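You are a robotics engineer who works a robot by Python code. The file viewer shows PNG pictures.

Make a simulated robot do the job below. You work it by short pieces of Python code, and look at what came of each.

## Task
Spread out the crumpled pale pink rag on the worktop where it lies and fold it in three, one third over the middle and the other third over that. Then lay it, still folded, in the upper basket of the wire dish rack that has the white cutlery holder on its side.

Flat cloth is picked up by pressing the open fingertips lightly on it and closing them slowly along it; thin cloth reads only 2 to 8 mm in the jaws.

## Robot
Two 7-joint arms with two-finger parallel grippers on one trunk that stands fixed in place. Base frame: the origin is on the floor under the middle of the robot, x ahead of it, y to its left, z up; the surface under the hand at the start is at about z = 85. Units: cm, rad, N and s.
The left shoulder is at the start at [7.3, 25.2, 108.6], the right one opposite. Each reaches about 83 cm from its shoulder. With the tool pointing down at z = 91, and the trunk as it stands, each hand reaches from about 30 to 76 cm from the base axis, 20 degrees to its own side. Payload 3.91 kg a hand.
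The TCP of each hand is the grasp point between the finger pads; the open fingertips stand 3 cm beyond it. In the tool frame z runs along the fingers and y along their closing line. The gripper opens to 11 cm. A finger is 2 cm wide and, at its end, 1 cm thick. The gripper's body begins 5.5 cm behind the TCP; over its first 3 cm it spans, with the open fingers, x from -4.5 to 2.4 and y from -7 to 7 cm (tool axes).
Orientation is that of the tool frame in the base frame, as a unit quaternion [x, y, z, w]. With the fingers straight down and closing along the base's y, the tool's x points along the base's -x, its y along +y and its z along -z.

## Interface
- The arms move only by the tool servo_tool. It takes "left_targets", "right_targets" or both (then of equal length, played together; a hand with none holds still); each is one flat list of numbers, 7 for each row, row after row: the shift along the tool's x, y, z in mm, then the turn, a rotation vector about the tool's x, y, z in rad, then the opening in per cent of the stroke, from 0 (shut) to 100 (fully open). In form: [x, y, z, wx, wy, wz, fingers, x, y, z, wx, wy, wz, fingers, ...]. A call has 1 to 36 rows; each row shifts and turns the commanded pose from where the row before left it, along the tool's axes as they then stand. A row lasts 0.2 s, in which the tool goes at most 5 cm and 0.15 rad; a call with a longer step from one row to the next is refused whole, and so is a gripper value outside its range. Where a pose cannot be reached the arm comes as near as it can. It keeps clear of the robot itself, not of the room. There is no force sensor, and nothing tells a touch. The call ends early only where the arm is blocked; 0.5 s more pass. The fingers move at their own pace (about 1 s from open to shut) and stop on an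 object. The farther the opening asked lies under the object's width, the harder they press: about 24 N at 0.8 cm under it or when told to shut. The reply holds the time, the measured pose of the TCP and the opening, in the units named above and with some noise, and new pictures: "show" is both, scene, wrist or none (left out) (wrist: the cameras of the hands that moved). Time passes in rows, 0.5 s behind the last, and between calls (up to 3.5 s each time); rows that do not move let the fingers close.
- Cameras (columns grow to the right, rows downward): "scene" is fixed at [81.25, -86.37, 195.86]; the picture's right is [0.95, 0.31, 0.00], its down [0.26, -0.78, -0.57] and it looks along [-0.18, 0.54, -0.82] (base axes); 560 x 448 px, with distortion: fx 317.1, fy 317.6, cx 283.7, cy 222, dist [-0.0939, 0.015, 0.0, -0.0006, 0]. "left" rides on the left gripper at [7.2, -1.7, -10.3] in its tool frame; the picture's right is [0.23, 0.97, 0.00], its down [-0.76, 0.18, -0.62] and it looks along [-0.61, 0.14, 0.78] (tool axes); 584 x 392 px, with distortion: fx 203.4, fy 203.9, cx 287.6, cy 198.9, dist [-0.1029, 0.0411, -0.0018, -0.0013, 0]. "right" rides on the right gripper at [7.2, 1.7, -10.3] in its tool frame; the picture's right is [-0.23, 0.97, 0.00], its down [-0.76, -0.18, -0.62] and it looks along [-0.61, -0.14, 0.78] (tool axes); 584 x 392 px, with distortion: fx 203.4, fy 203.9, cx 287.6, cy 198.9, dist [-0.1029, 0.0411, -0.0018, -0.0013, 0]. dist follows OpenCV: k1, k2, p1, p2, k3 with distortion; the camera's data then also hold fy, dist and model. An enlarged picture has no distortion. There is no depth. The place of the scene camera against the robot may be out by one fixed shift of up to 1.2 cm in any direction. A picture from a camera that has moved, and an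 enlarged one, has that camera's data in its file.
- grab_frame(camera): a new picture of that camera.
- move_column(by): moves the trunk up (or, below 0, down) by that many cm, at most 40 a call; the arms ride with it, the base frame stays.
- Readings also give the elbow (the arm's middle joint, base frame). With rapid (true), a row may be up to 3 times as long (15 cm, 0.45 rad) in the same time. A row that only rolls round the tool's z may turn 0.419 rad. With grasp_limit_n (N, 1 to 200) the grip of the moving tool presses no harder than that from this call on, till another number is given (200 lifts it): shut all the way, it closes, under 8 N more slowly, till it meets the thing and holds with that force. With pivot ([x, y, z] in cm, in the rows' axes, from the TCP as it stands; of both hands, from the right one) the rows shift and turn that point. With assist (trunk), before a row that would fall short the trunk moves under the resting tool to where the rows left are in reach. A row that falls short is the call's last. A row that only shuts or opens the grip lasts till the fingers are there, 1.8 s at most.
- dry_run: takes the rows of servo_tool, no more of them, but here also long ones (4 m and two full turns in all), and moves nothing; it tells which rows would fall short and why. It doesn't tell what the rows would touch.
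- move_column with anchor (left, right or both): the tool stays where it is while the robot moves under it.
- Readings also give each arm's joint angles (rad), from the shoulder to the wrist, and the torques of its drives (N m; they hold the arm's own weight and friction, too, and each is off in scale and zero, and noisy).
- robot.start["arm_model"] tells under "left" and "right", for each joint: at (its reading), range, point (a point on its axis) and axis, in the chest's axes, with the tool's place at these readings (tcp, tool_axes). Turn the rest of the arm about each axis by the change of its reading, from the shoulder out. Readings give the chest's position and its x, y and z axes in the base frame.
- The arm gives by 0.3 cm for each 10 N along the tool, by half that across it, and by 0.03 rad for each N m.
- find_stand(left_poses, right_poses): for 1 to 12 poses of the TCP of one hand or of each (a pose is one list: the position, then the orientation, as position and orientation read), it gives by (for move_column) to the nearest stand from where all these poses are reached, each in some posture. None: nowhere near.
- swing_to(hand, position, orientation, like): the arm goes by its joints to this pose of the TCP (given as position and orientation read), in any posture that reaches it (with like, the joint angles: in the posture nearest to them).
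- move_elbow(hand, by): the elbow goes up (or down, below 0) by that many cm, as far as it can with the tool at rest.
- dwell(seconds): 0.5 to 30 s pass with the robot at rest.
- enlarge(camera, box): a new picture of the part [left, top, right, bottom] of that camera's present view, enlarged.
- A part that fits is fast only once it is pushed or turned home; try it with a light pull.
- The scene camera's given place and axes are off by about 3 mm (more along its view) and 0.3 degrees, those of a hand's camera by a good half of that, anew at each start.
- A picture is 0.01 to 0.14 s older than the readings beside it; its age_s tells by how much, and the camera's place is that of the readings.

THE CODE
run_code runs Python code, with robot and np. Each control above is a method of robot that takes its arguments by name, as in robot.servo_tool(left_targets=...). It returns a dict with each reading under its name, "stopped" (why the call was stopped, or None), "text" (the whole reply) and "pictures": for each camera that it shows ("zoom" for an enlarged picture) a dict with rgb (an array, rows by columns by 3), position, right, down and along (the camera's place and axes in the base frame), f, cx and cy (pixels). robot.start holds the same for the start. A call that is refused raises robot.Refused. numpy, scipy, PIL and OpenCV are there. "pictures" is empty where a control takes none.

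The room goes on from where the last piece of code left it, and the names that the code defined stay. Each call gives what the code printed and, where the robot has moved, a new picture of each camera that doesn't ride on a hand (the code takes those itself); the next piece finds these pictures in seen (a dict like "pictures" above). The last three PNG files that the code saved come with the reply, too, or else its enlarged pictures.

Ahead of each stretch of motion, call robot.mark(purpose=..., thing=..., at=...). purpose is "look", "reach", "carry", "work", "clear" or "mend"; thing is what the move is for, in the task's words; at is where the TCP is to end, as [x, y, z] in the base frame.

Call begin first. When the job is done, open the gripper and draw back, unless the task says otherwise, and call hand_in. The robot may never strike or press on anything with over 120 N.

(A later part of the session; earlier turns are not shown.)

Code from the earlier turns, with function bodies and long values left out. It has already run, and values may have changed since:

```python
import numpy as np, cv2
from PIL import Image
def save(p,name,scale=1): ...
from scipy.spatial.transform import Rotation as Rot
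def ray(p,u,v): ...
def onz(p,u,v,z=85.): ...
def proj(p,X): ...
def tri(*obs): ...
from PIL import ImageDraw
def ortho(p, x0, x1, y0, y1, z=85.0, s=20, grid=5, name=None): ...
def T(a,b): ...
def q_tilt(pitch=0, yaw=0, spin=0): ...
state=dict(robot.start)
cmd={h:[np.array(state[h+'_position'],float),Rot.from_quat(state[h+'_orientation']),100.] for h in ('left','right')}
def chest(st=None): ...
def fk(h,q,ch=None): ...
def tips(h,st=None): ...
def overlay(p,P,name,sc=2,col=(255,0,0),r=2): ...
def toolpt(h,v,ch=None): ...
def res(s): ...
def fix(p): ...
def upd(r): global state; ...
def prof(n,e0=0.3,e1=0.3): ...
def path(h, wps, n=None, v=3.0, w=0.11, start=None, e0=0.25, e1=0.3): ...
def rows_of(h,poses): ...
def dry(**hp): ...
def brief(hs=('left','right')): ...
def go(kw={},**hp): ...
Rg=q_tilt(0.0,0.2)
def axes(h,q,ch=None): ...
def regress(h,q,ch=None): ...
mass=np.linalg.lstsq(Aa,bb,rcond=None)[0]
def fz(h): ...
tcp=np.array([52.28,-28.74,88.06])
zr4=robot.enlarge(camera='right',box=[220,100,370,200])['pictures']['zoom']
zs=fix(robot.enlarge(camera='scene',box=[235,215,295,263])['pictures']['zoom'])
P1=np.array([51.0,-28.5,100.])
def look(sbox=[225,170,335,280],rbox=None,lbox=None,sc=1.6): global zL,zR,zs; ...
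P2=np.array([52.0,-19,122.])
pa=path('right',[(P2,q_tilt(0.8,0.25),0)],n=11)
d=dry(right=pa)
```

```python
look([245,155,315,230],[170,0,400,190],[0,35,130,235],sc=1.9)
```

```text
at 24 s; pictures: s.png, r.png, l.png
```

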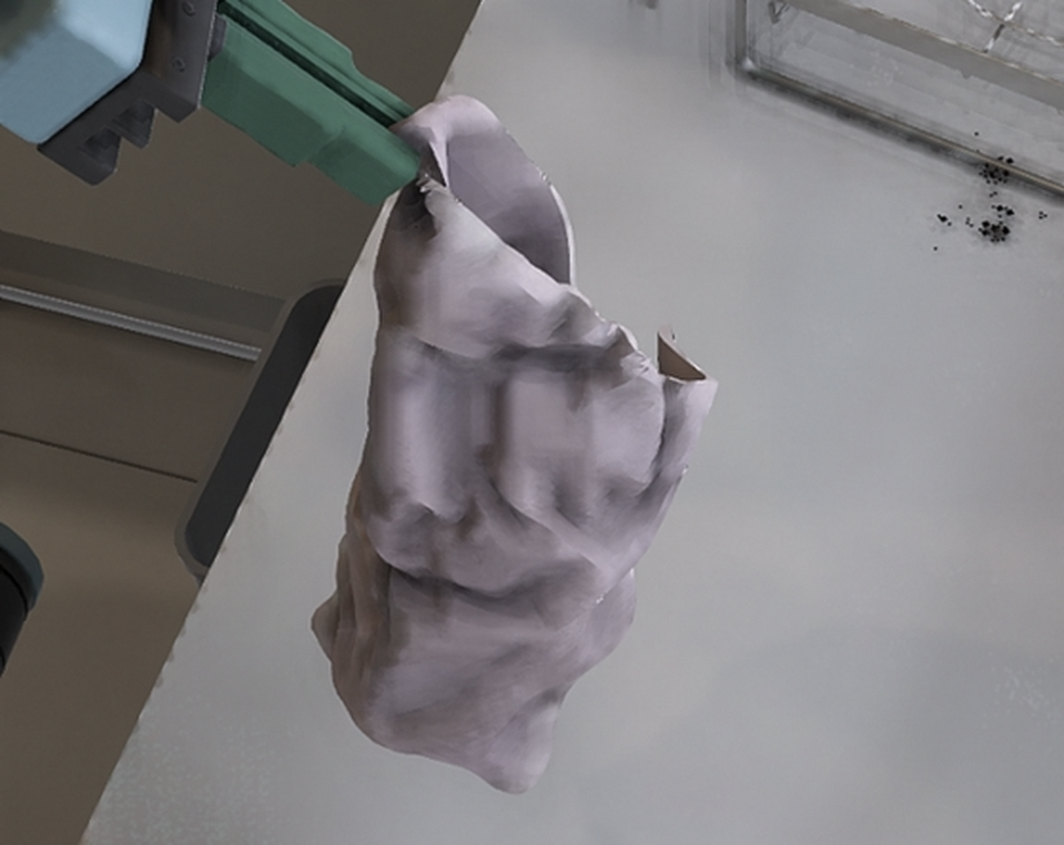

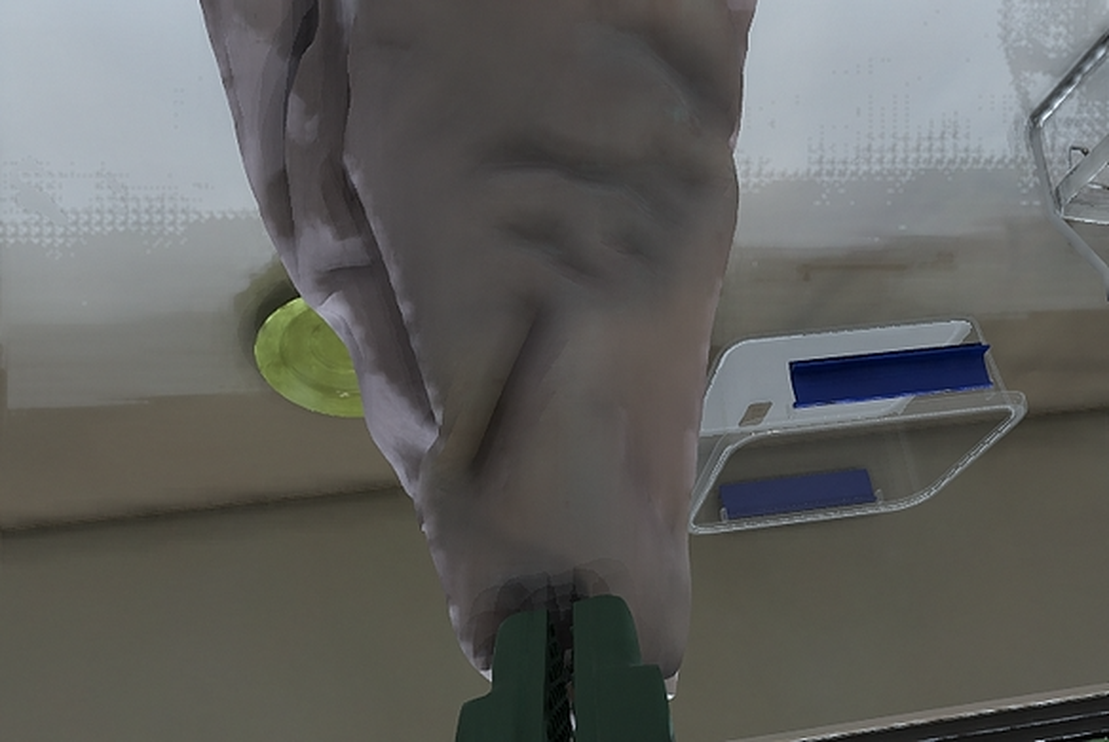

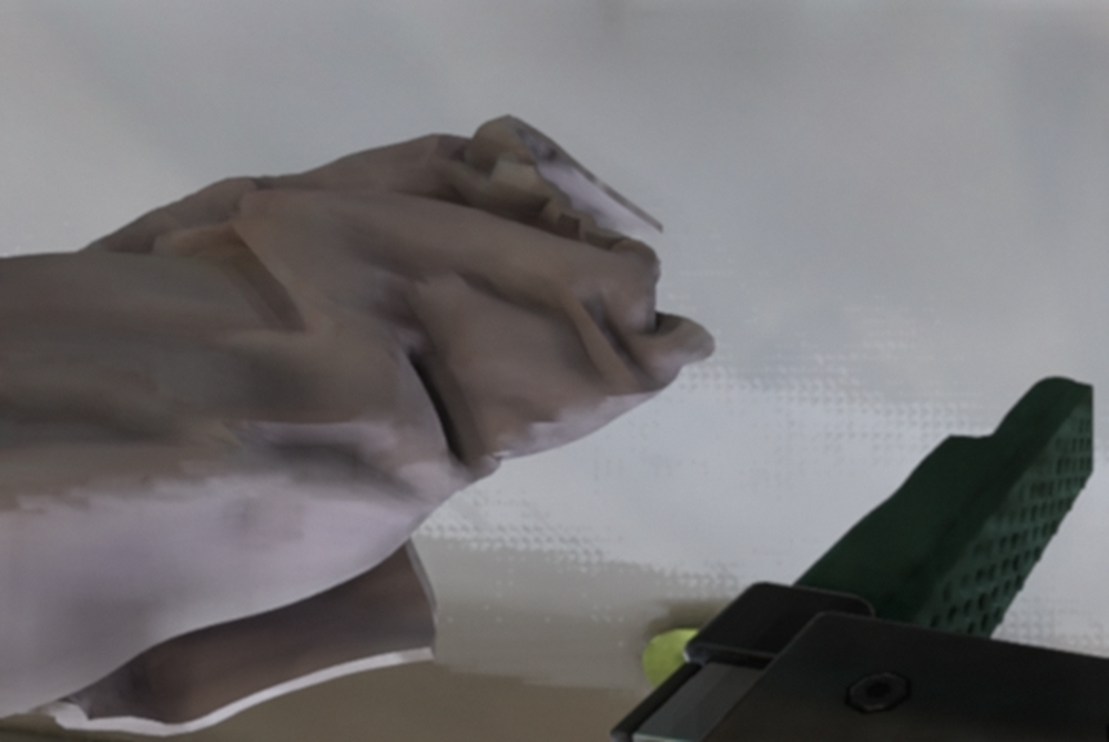

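```python
k=1.9
def T2(a,b,pa_=None,pb_=None):
    X,e=tri((pa_ or zs,a[0]/k,a[1]/k),(pb_ or zL,b[0]/k,b[1]/k)); return np.round(X,2),np.round(e,2)
print('C2',T2((660,328),(433,655)))
print('B',T2((716,381),(185,733)),T2((716,381),(100,733)),T2((716,381),(55,715)))
print('bottom',T2((520,790),(662,230)),T2((313,625),(508,116)),T2((520,790),(508,116)),T2((520,790),(712,345)),T2((313,625),(662,230)))
print(tips('right').mean(0))
# epipolar lines of scene points in the left picture
im=Image.open('l.png'); d=ImageDraw.Draw(im)
for (u,v),c in [((660,328),'red'),((716,381),'yellow'),((520,790),'cyan'),((313,625),'lime'),((572,285),'blue'),((460,97),'magenta')]:
    o,dd=ray(zs,u/k,v/k); P=np.array([o+dd*(z-o[2])/dd[2] for z in np.arange(86,124,2.)]); uv=proj(zL,P)*k
    d.line([tuple(x) for x in uv],fill=c)
    for x,pp in zip(uv,P): d.text(tuple(x),'%d'%round(pp[2]),fill=c)
im.save('l2.png')
```

```text
C2 (array([ 60.64, -12.58, 108.55]), array([0.31, 0.31]))
B (array([ 63.01, -16.84, 111.14]), array([0.4, 0.4])) (array([ 62.87, -17.62, 111.79]), array([0.76, 0.76])) (array([ 62.58, -17.94, 111.89]), array([1.14, 1.14]))
bottom (array([ 55.98, -18.4 ,  87.64]), array([1.19, 1.19])) (array([ 49.48, -17.52,  94.08]), array([0.16, 0.16])) (array([ 54.2 , -20.35,  89.82]), array([3.52, 3.52])) (array([ 58.39, -17.93,  88.7 ]), array([1.26, 1.26])) (array([ 50.91, -15.66,  92.66]), array([2.24, 2.24]))
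[ 54.06285728 -18.55171571 119.72907782]
at 24 s; pictures: l2.png
```

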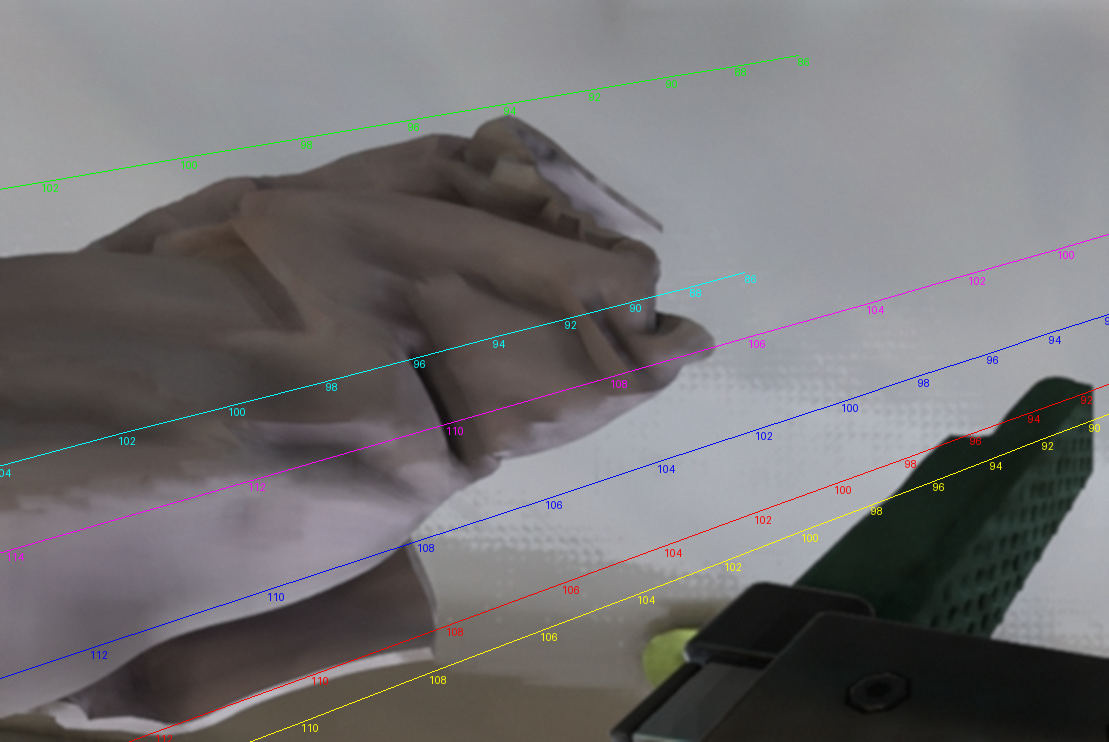

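```python
C2=np.array([60.7,-12.6,108.5])
RL=q_tilt(1.0,-1.08)
preL=C2-RL.apply([0,0,9.5])
print(preL,RL.as_matrix().round(2))
robot.mark(purpose='reach',thing='pale pink rag',at=[float(x) for x in C2])
pa=path('left',[(preL,RL,45)],n=15)
d=dry(left=pa)
if 'every row' in d['text']:
    r=go(left=pa)
    look([235,125,325,230],None,[200,30,420,200],sc=1.9)
```

```text
[ 56.93221314  -5.54965191 113.63287191] [[-0.25  0.88  0.4 ]
 [ 0.48  0.47 -0.74]
 [-0.84  0.   -0.54]]
dry: every row is in reach
left [56.82, -5.66, 113.5] err [-0.11 -0.11 -0.13] [-0.001  0.001 -0.   ] w 5.01 q [2.477, 0.346, -1.183, 1.539, -1.522, 1.07, -2.904] tq [17.48, 0.27, 8.38, -1.69, -0.24, -1.07, 0.03] elb [39.99, 33.9, 108.99]
t 27.8 chest [7.32, 0.03, 100.33]
at 29 s; pictures: scene, s.png, l.png
```

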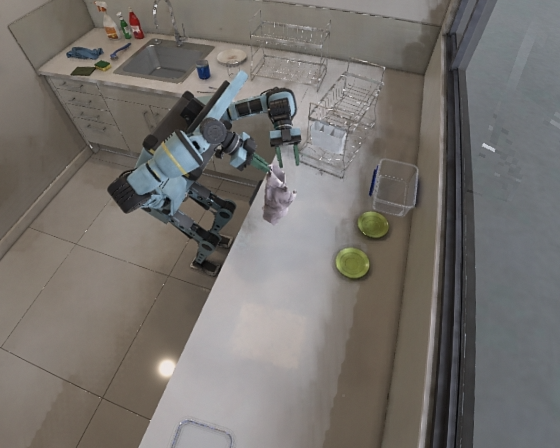

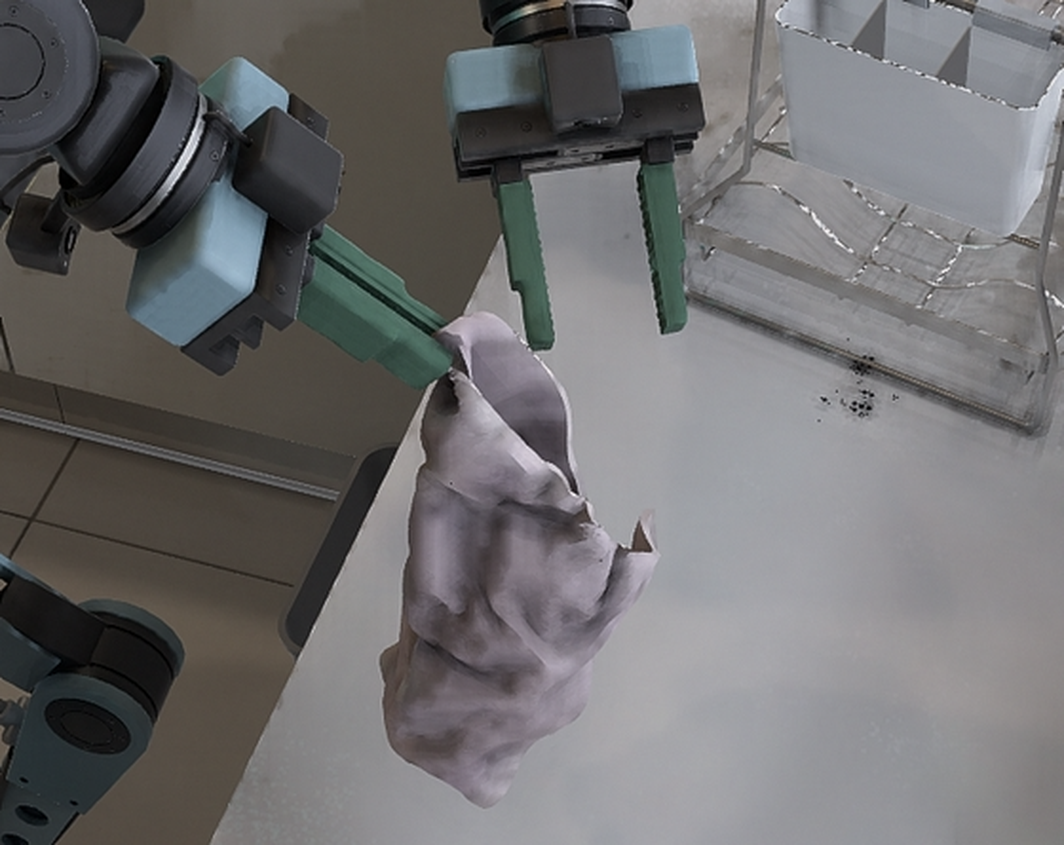

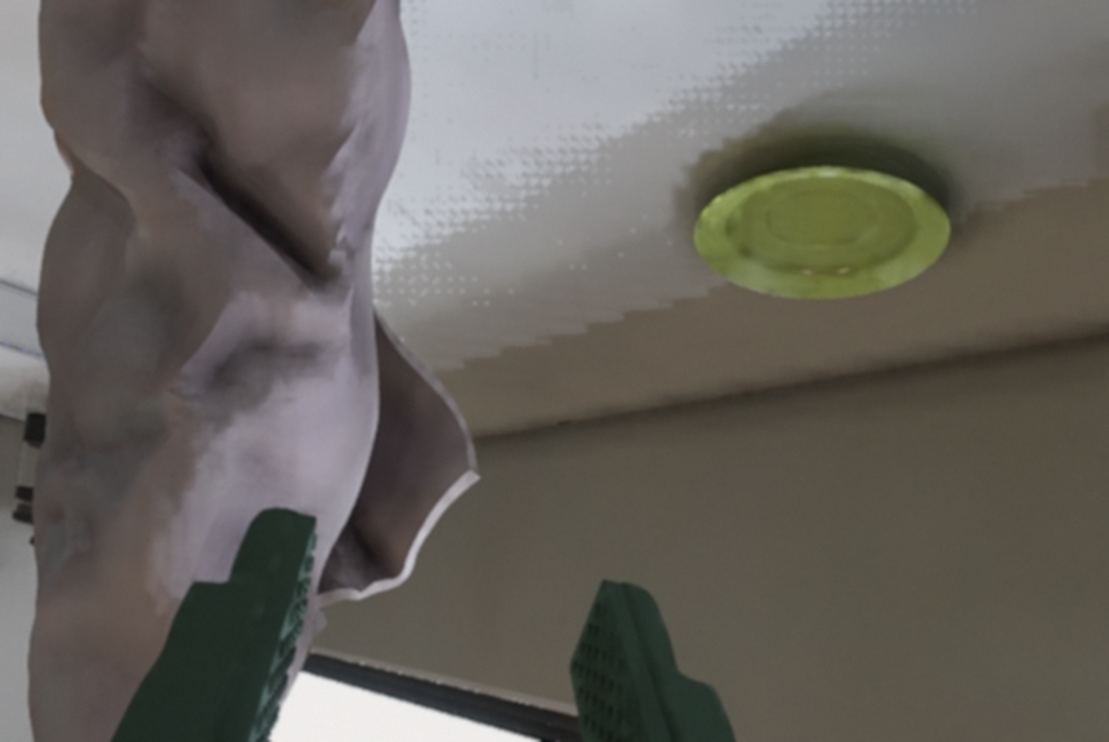

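```python
C2n=T2((646,512),(478,475));Bn=T2((657,553),(403,580));print(C2n,Bn)
RLm=Rot.from_quat(state['left_orientation']);pL=np.array(state['left_position'])
print(RLm.inv().apply(C2n[0]-pL),RLm.inv().apply(Bn[0]-pL))
im=Image.open('l.png'); d=ImageDraw.Draw(im)
for (u,v),c in [((646,512),'red'),((657,553),'yellow'),((632,545),'cyan'),((572,440),'blue'),((553,380),'lime'),((577,490),'magenta')]:
    o,dd=ray(zs,u/k,v/k); P=np.array([o+dd*(z-o[2])/dd[2] for z in np.arange(100,120,1.)]); uv=proj(zL,P)*k
    d.line([tuple(x) for x in uv],fill=c)
    for x,pp in zip(uv,P): d.text(tuple(x),'%d'%round(pp[2]),fill=c)
for u,v in proj(zL,tips('left'))*k: d.ellipse([u-3,v-3,u+3,v+3],fill='red')
im.save('l2.png')
for z in (108,110,112,114): print(z,onz(zs,572/k,440/k,z).round(1),RLm.inv().apply(onz(zs,572/k,440/k,z)-pL).round(1))
look([245,155,315,230],None,[],sc=1.9)
```

```text
(array([ 61.99, -13.72, 107.86]), array([0.19, 0.19])) (array([ 63.46, -18.29, 110.59]), array([0.14, 0.14]))
[-0.42159653  0.75123378 11.07971138] [-5.27289211 -0.10964131 13.57421038]
108 [ 57.4 -10.9 108. ] [ 2. -2.  7.]
110 [ 57.9 -12.6 110. ] [-0.6 -2.3  7.5]
112 [ 58.5 -14.3 112. ] [-3.3 -2.6  7.9]
114 [ 59. -16. 114.] [-5.9 -3.   8.3]
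at 31 s; pictures: l2.png, s.png, l.png
```

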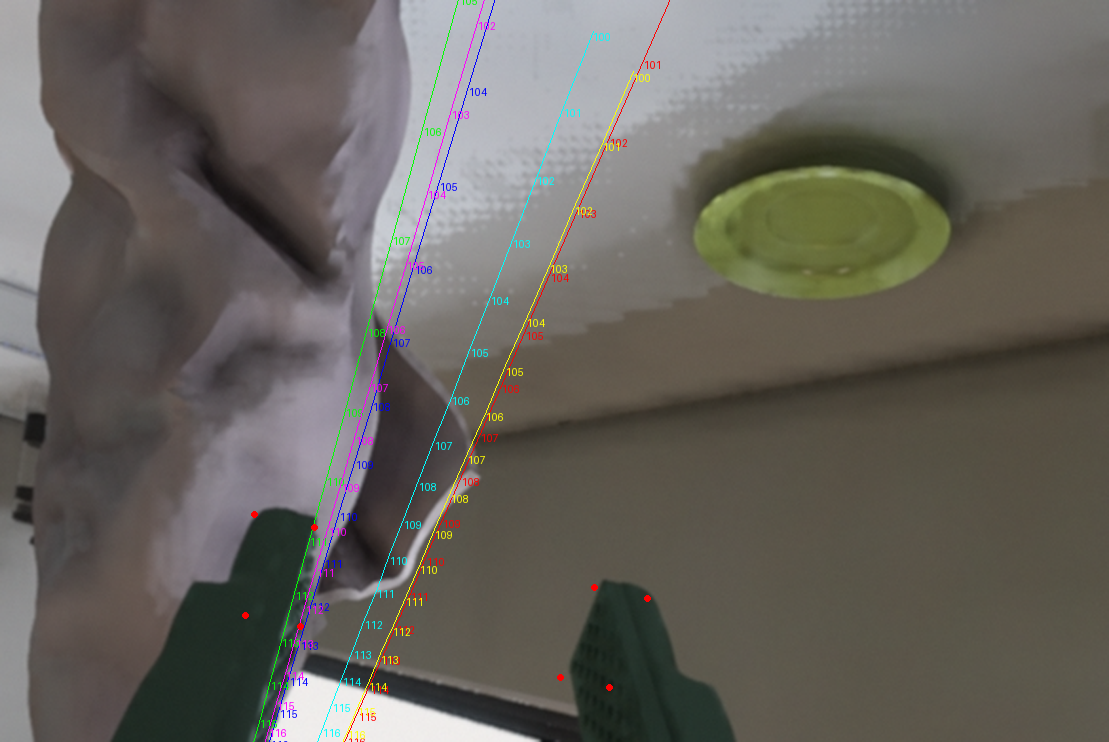

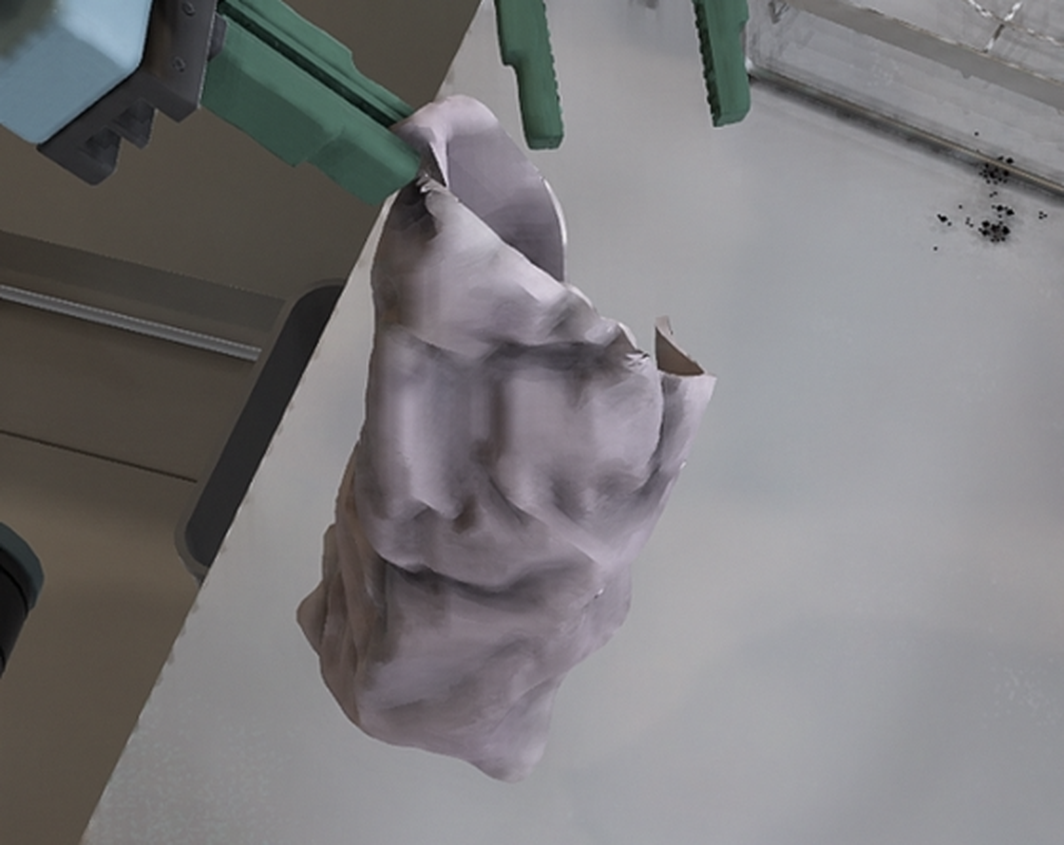

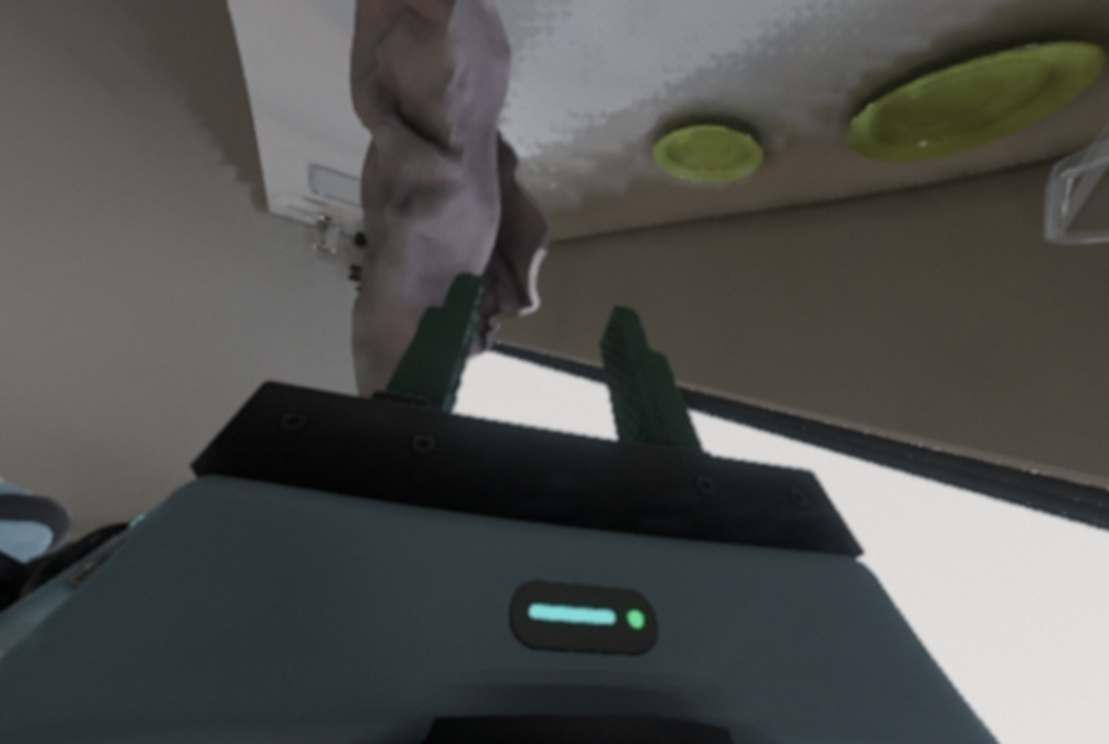

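```python
print(T2((665,317),(545,250)),T2((714,377),(535,308)))
ims=[]
for i in range(6):
    a=fix(robot.enlarge(camera='scene',box=[270,165,310,205])['pictures']['zoom'])
    b=robot.enlarge(camera='left',box=[235,85,335,185])['pictures']['zoom']
    ims.append((a,b))
W=Image.new('RGB',(6*260,520))
for i,(a,b) in enumerate(ims):
    W.paste(Image.fromarray(a['rgb']).crop((150,0,410,260)),(i*260,0)); W.paste(Image.fromarray(b['rgb']).crop((160,70,420,330)),(i*260,260))
W.save('w.png')
```

```text
(array([ 60.29, -12.07, 108.21]), array([0.08, 0.08])) (array([ 63.05, -16.2 , 110.79]), array([0.11, 0.11]))
at 31 s; pictures: w.png
```

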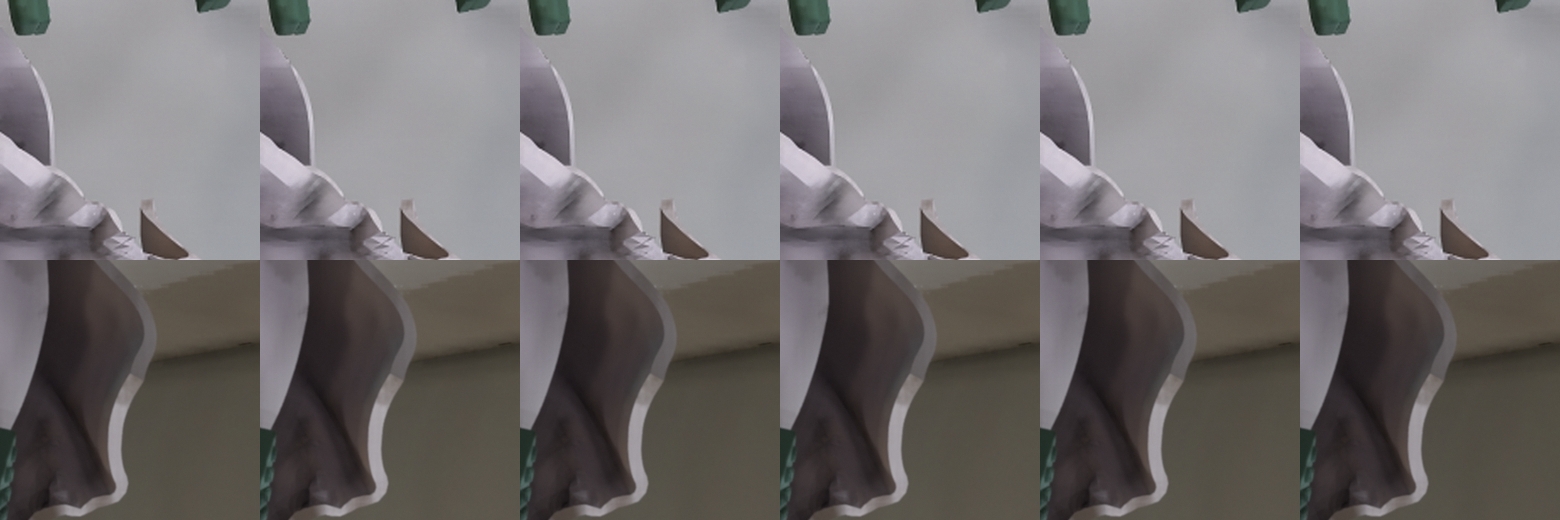

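```python
gL=pL+RLm.apply([-0.6,0.7,9.8]); print(gL)
robot.mark(purpose='reach',thing='pale pink rag',at=[float(x) for x in gL])
pa=path('left',[(cmd['left'][0]+RL.apply([-0.4,0.7,4.5]),RL,37),(gL,RL,37)],n=7)
r=go(left=pa)
look([245,150,315,225],None,[200,50,400,200],sc=1.9)
```

```text
[ 61.48215291 -12.88063246 108.70241757]
left [61.44, -12.88, 108.39] err [-0.04  0.   -0.31] [ 0.     0.002 -0.001] w 4.1 q [2.409, 0.133, -1.25, 1.299, -1.602, 0.969, -2.981] tq [19.66, 0.46, 8.56, -0.44, -0.18, -1.07, 0.0] elb [41.15, 26.96, 106.95]
t 32.7 chest [7.33, 0.03, 100.33]
at 34 s; pictures: scene, s.png, l.png
```

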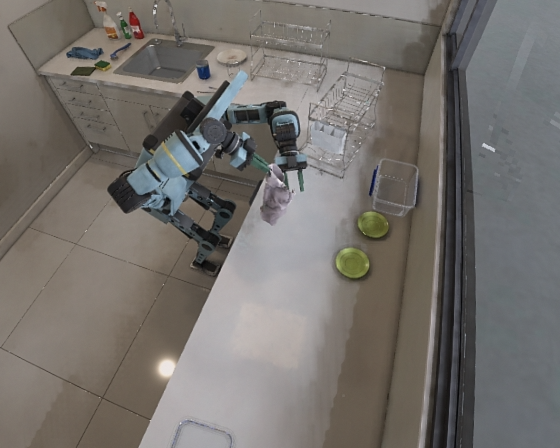

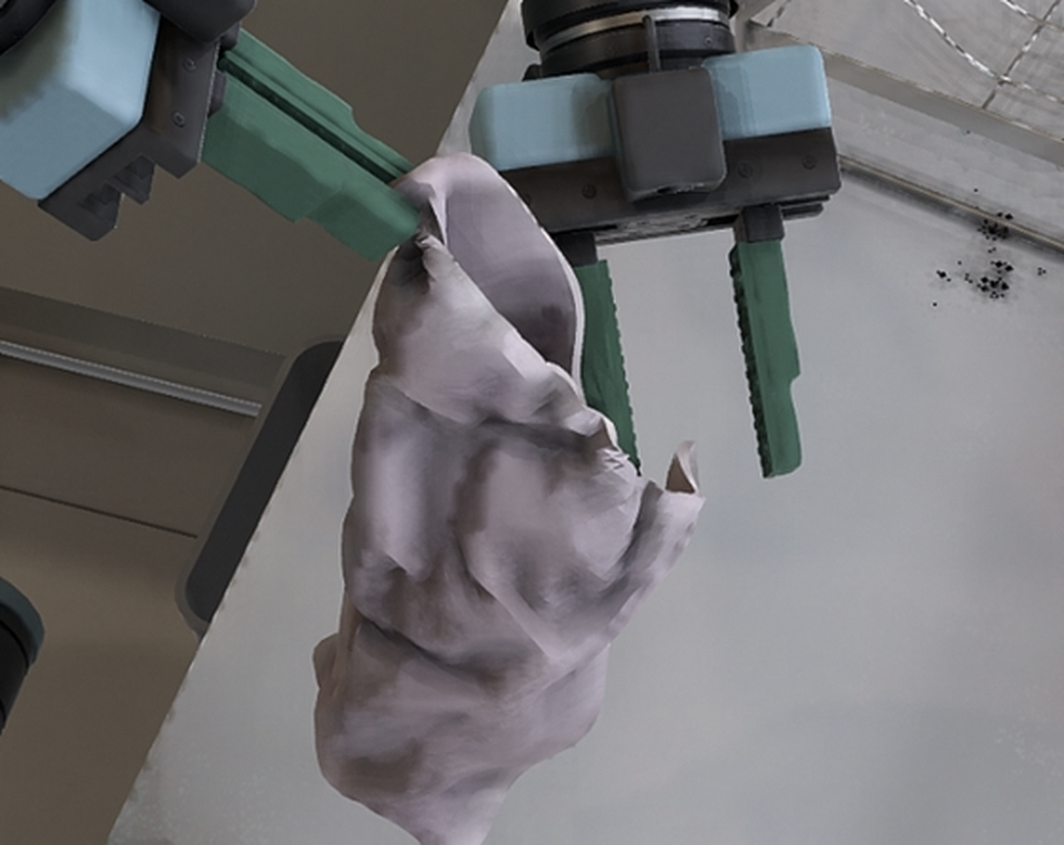

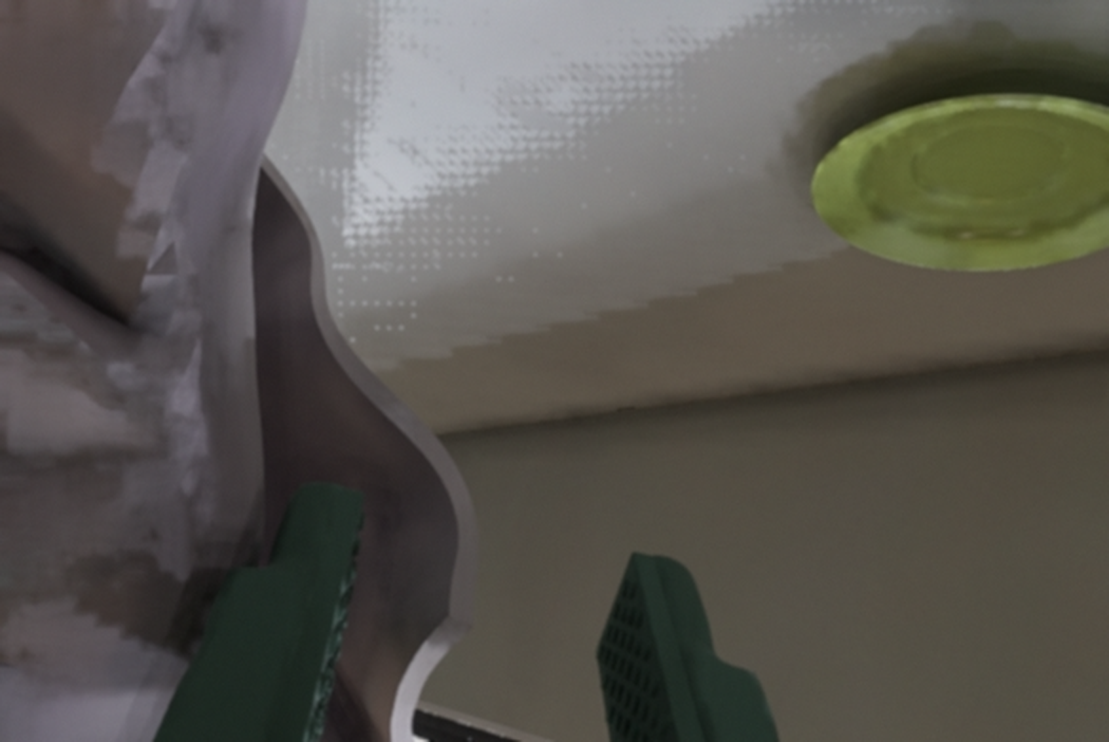

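```python
RLm=Rot.from_quat(state['left_orientation']);pL=np.array(state['left_position'])
c,e=T2((691,441),(458,630));print(c,e,RLm.inv().apply(c-pL))
for uv,X in [((768,476),[ -1,2.05,3])]:
    print(proj(zs,pL+RLm.apply(X))*k, proj(zs,pL+RLm.apply([1,2.05,3]))*k)
print(proj(zL,[pL+RLm.apply([1,2.05,3]),pL+RLm.apply([-1,2.05,3]),pL+RLm.apply([1,-2.05,3])])*k)
```

```text
[ 61.81 -14.31 107.85] [0.12 0.12] [-0.32459994 -0.3478465   1.49901224]
[[770.72326445 475.34494589]] [[761.40659619 483.4071195 ]]
[[637.01562616 539.98980579]
 [598.63728072 645.99376953]
 [374.10204179 482.97529427]]
at 34 s; pictures: none, as the robot has not moved
```

```python
g2=cmd['left'][0]+RL.apply([-0.3,-0.2,1.1])
robot.mark(purpose='reach',thing='pale pink rag',at=[float(x) for x in g2])
r=go(left=[((cmd['left'][0]+g2)/2,RL,28),(g2,RL,14),(g2,RL,0)])
look([245,150,315,225],None,[200,50,400,200],sc=1.9)
```

```text
left [61.7, -13.89, 108.12] err [-0.12  0.04 -0.24] [-0.     0.003 -0.002] w 0.22 q [2.407, 0.101, -1.255, 1.262, -1.607, 0.962, -2.99] tq [20.32, 0.02, 8.66, -0.68, -0.09, -0.99, 0.0] elb [41.38, 25.83, 106.73]
t 35.9 chest [7.32, 0.04, 100.33]
at 37 s; pictures: scene, s.png, l.png
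```

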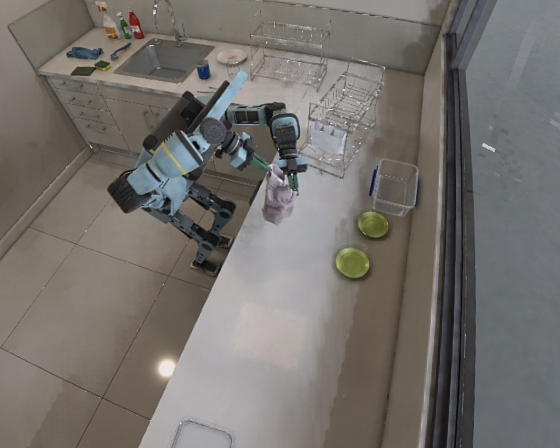

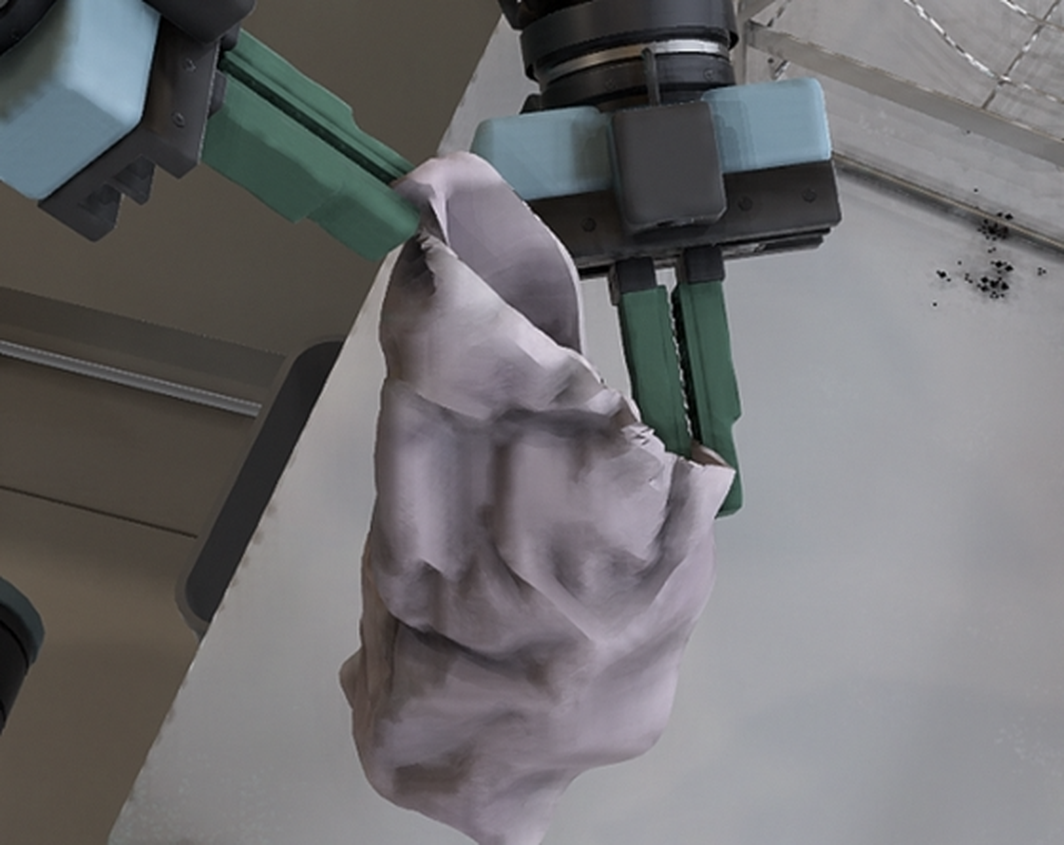

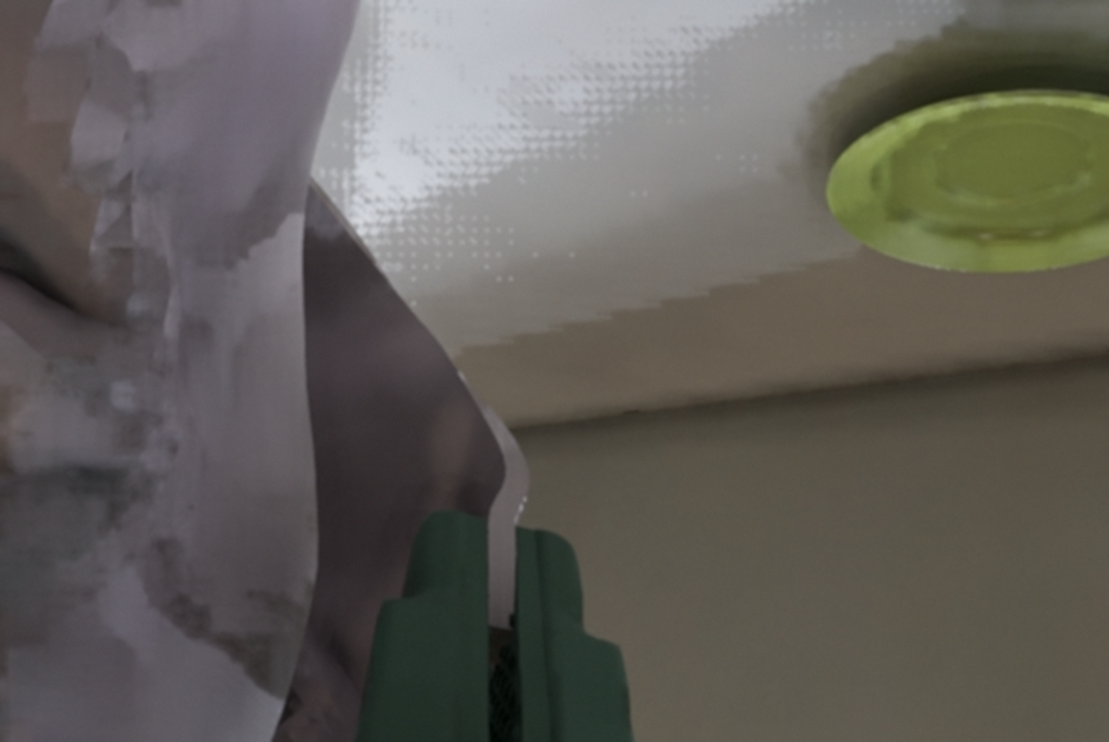

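```python
def tipof(h): return cmd[h][0]+cmd[h][1].apply([0,0,3])
def at_tip(X,R_,g=None): return (np.array(X,float)-R_.apply([0,0,3]),R_,g)
RL2=q_tilt(0.75,-0.95);RR2=q_tilt(0.7,1.0)
tL=np.array([56.5,-4,118.]);tR=np.array([55.5,-21,118.])
pl_=path('left',[at_tip([61,-9,112.5],q_tilt(0.88,-1.0),0),at_tip(tL,RL2,0)],n=11)
pr_=path('right',[at_tip(tR,RR2,0)],n=11)
print([round(np.linalg.norm(a[0]+a[1].apply([0,0,3])-b[0]-b[1].apply([0,0,3])),1) for a,b in zip(pl_,pr_)])
d=dry(left=pl_,right=pr_)
if 'every row' in d['text']:
    robot.mark(purpose='work',thing='pale pink rag',at=[float(x) for x in pl_[-1][0]])
    r=go(left=pl_,right=pr_)
    look([235,135,325,230],[],[],sc=1.7)
```

```text
[np.float64(15.8), np.float64(15.1), np.float64(14.4), np.float64(13.9), np.float64(13.8), np.float64(14.0), np.float64(14.4), np.float64(15.1), np.float64(16.0), np.float64(16.7), np.float64(17.0)]
dry: right hand would fall short: row 9, 10 (row 9: joint 2, 3, 7 at its end (1 is at the shoulder); short by 0.5 cm and 0.07 rad; another posture of the arm reaches the last pose; with assist the robot looks for a place from which the rows are in reach)
at 37 s; pictures: scene
```

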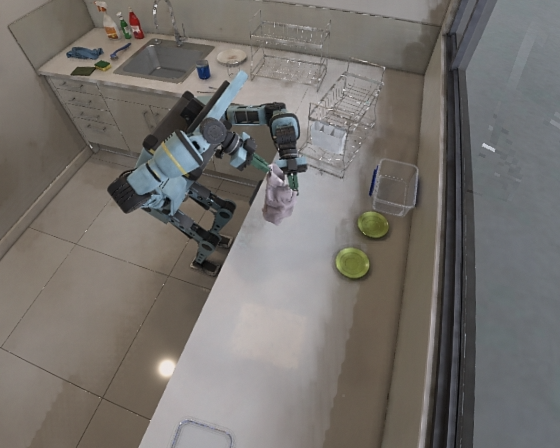

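```python
for yw,pt in [(0.8,0.75),(0.7,0.75),(0.6,0.75)]:
    RR2=q_tilt(pt,yw)
    pr_=path('right',[at_tip(tR,RR2,0)],n=11)
    d=dry(left=pl_,right=pr_)
    if 'every row' in d['text']: break
if 'every row' in d['text']:
    print(yw)
    robot.mark(purpose='work',thing='pale pink rag',at=[float(x) for x in pl_[-1][0]])
    r=go(left=pl_,right=pr_)
    look([235,135,325,230],[],[],sc=1.7)
```

```text
dry: every row is in reach
0.8
left [55.28, -2.43, 120.02] err [-0.03 -0.09 -0.18] [ 0.002  0.002 -0.005] w 0.22 q [2.693, 0.251, -1.166, 1.285, -1.393, 1.449, -2.883] tq [16.31, -0.12, 6.68, -1.77, -0.2, -0.83, -0.02] elb [37.47, 30.73, 115.89]
right [54.13, -22.55, 120.01] err [ 0.05 -0.08 -0.19] [-0.007 -0.003  0.005] w 0.32 q [-0.574, 2.375, 2.194, 1.515, -1.365, 1.689, -3.005] tq [16.84, 2.38, 5.7, -0.87, -0.14, -0.87, -0.01] elb [32.24, -46.57, 109.94]
t 39.9 chest [7.31, 0.03, 100.31]
at 42 s; pictures: scene, s.png, r.png, l.png
```

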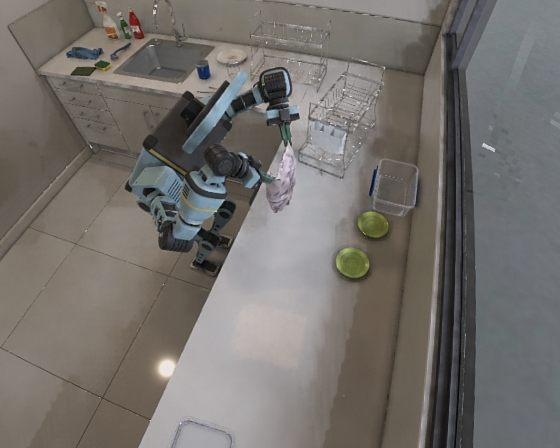

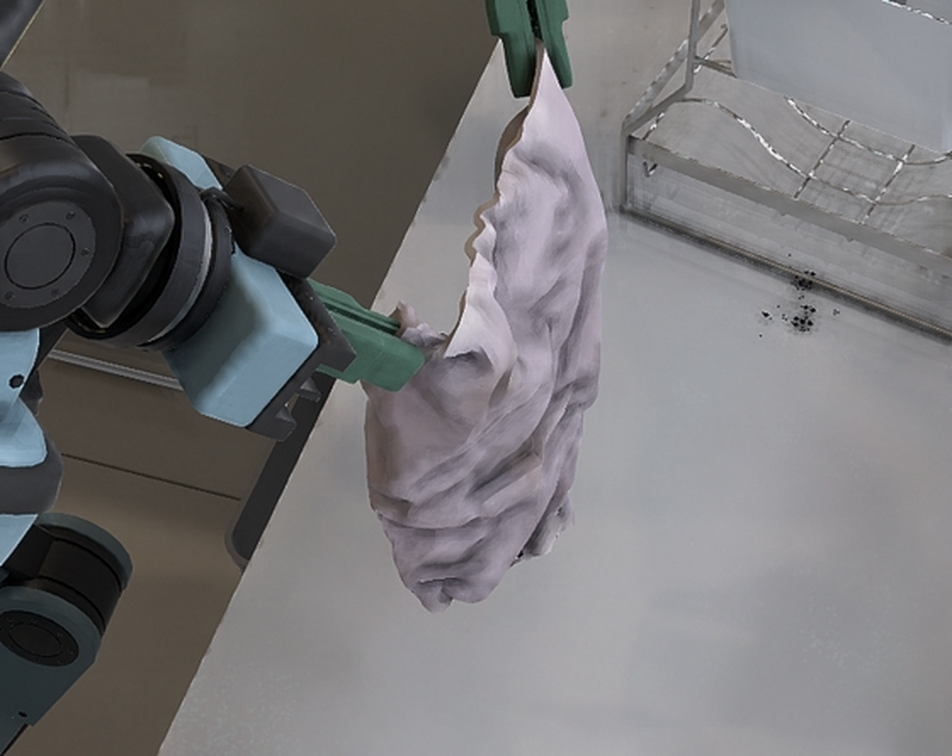

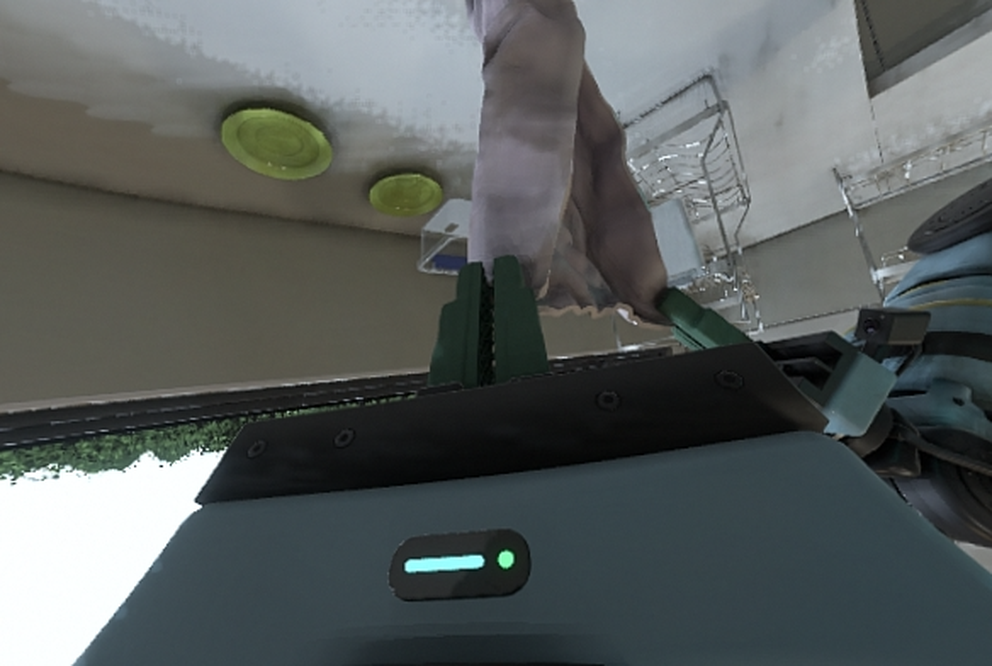

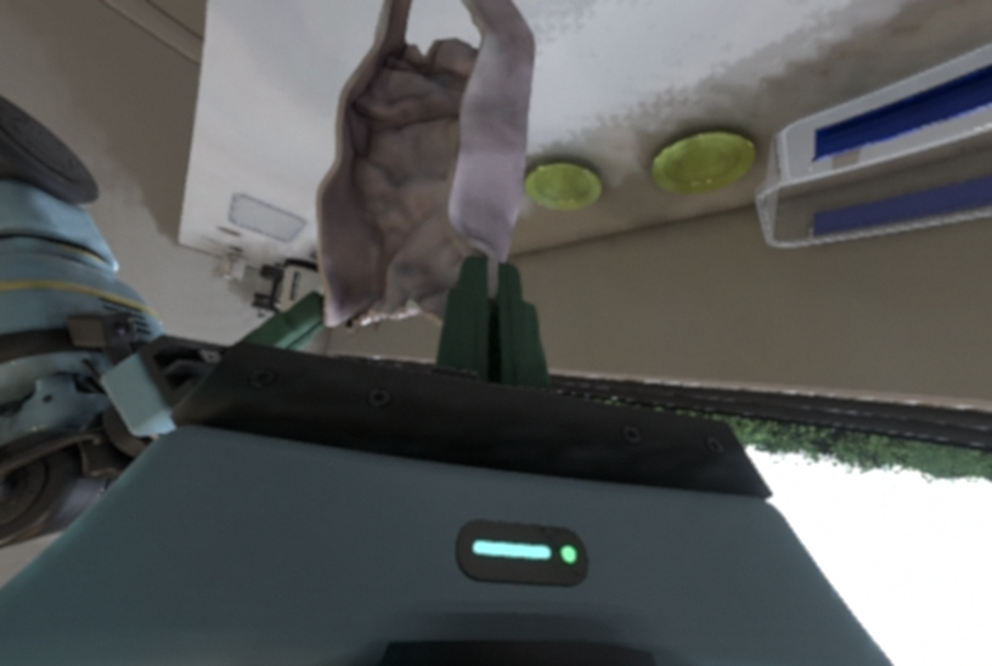

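```python
look([260,138,310,195],[290,140,420,215],[175,140,305,215],sc=1.8)
def force(h):
    q=state[h+'_joint angles']; p,Rm,pts=fk(h,q); A=axes(h,q); X=p+Rm@[0,0,3]
    J=np.array([np.cross(A[i],(X-pts[i])/100) for i in range(7)])
    e=np.array(state[h+'_joint torques'])-regress(h,q)@mass
    w=np.array([1/.7,1/.6,1/.35,1/.25,1/.12,1/.12,1/.06])
    return -np.linalg.lstsq(J*w[:,None],e*w,rcond=None)[0].round(1)
print(force('left'),force('right'))
```

```text
[-0.   0.8  1.3] [0.6 0.3 0. ]
at 43 s; pictures: s.png, r.png, l.png
```

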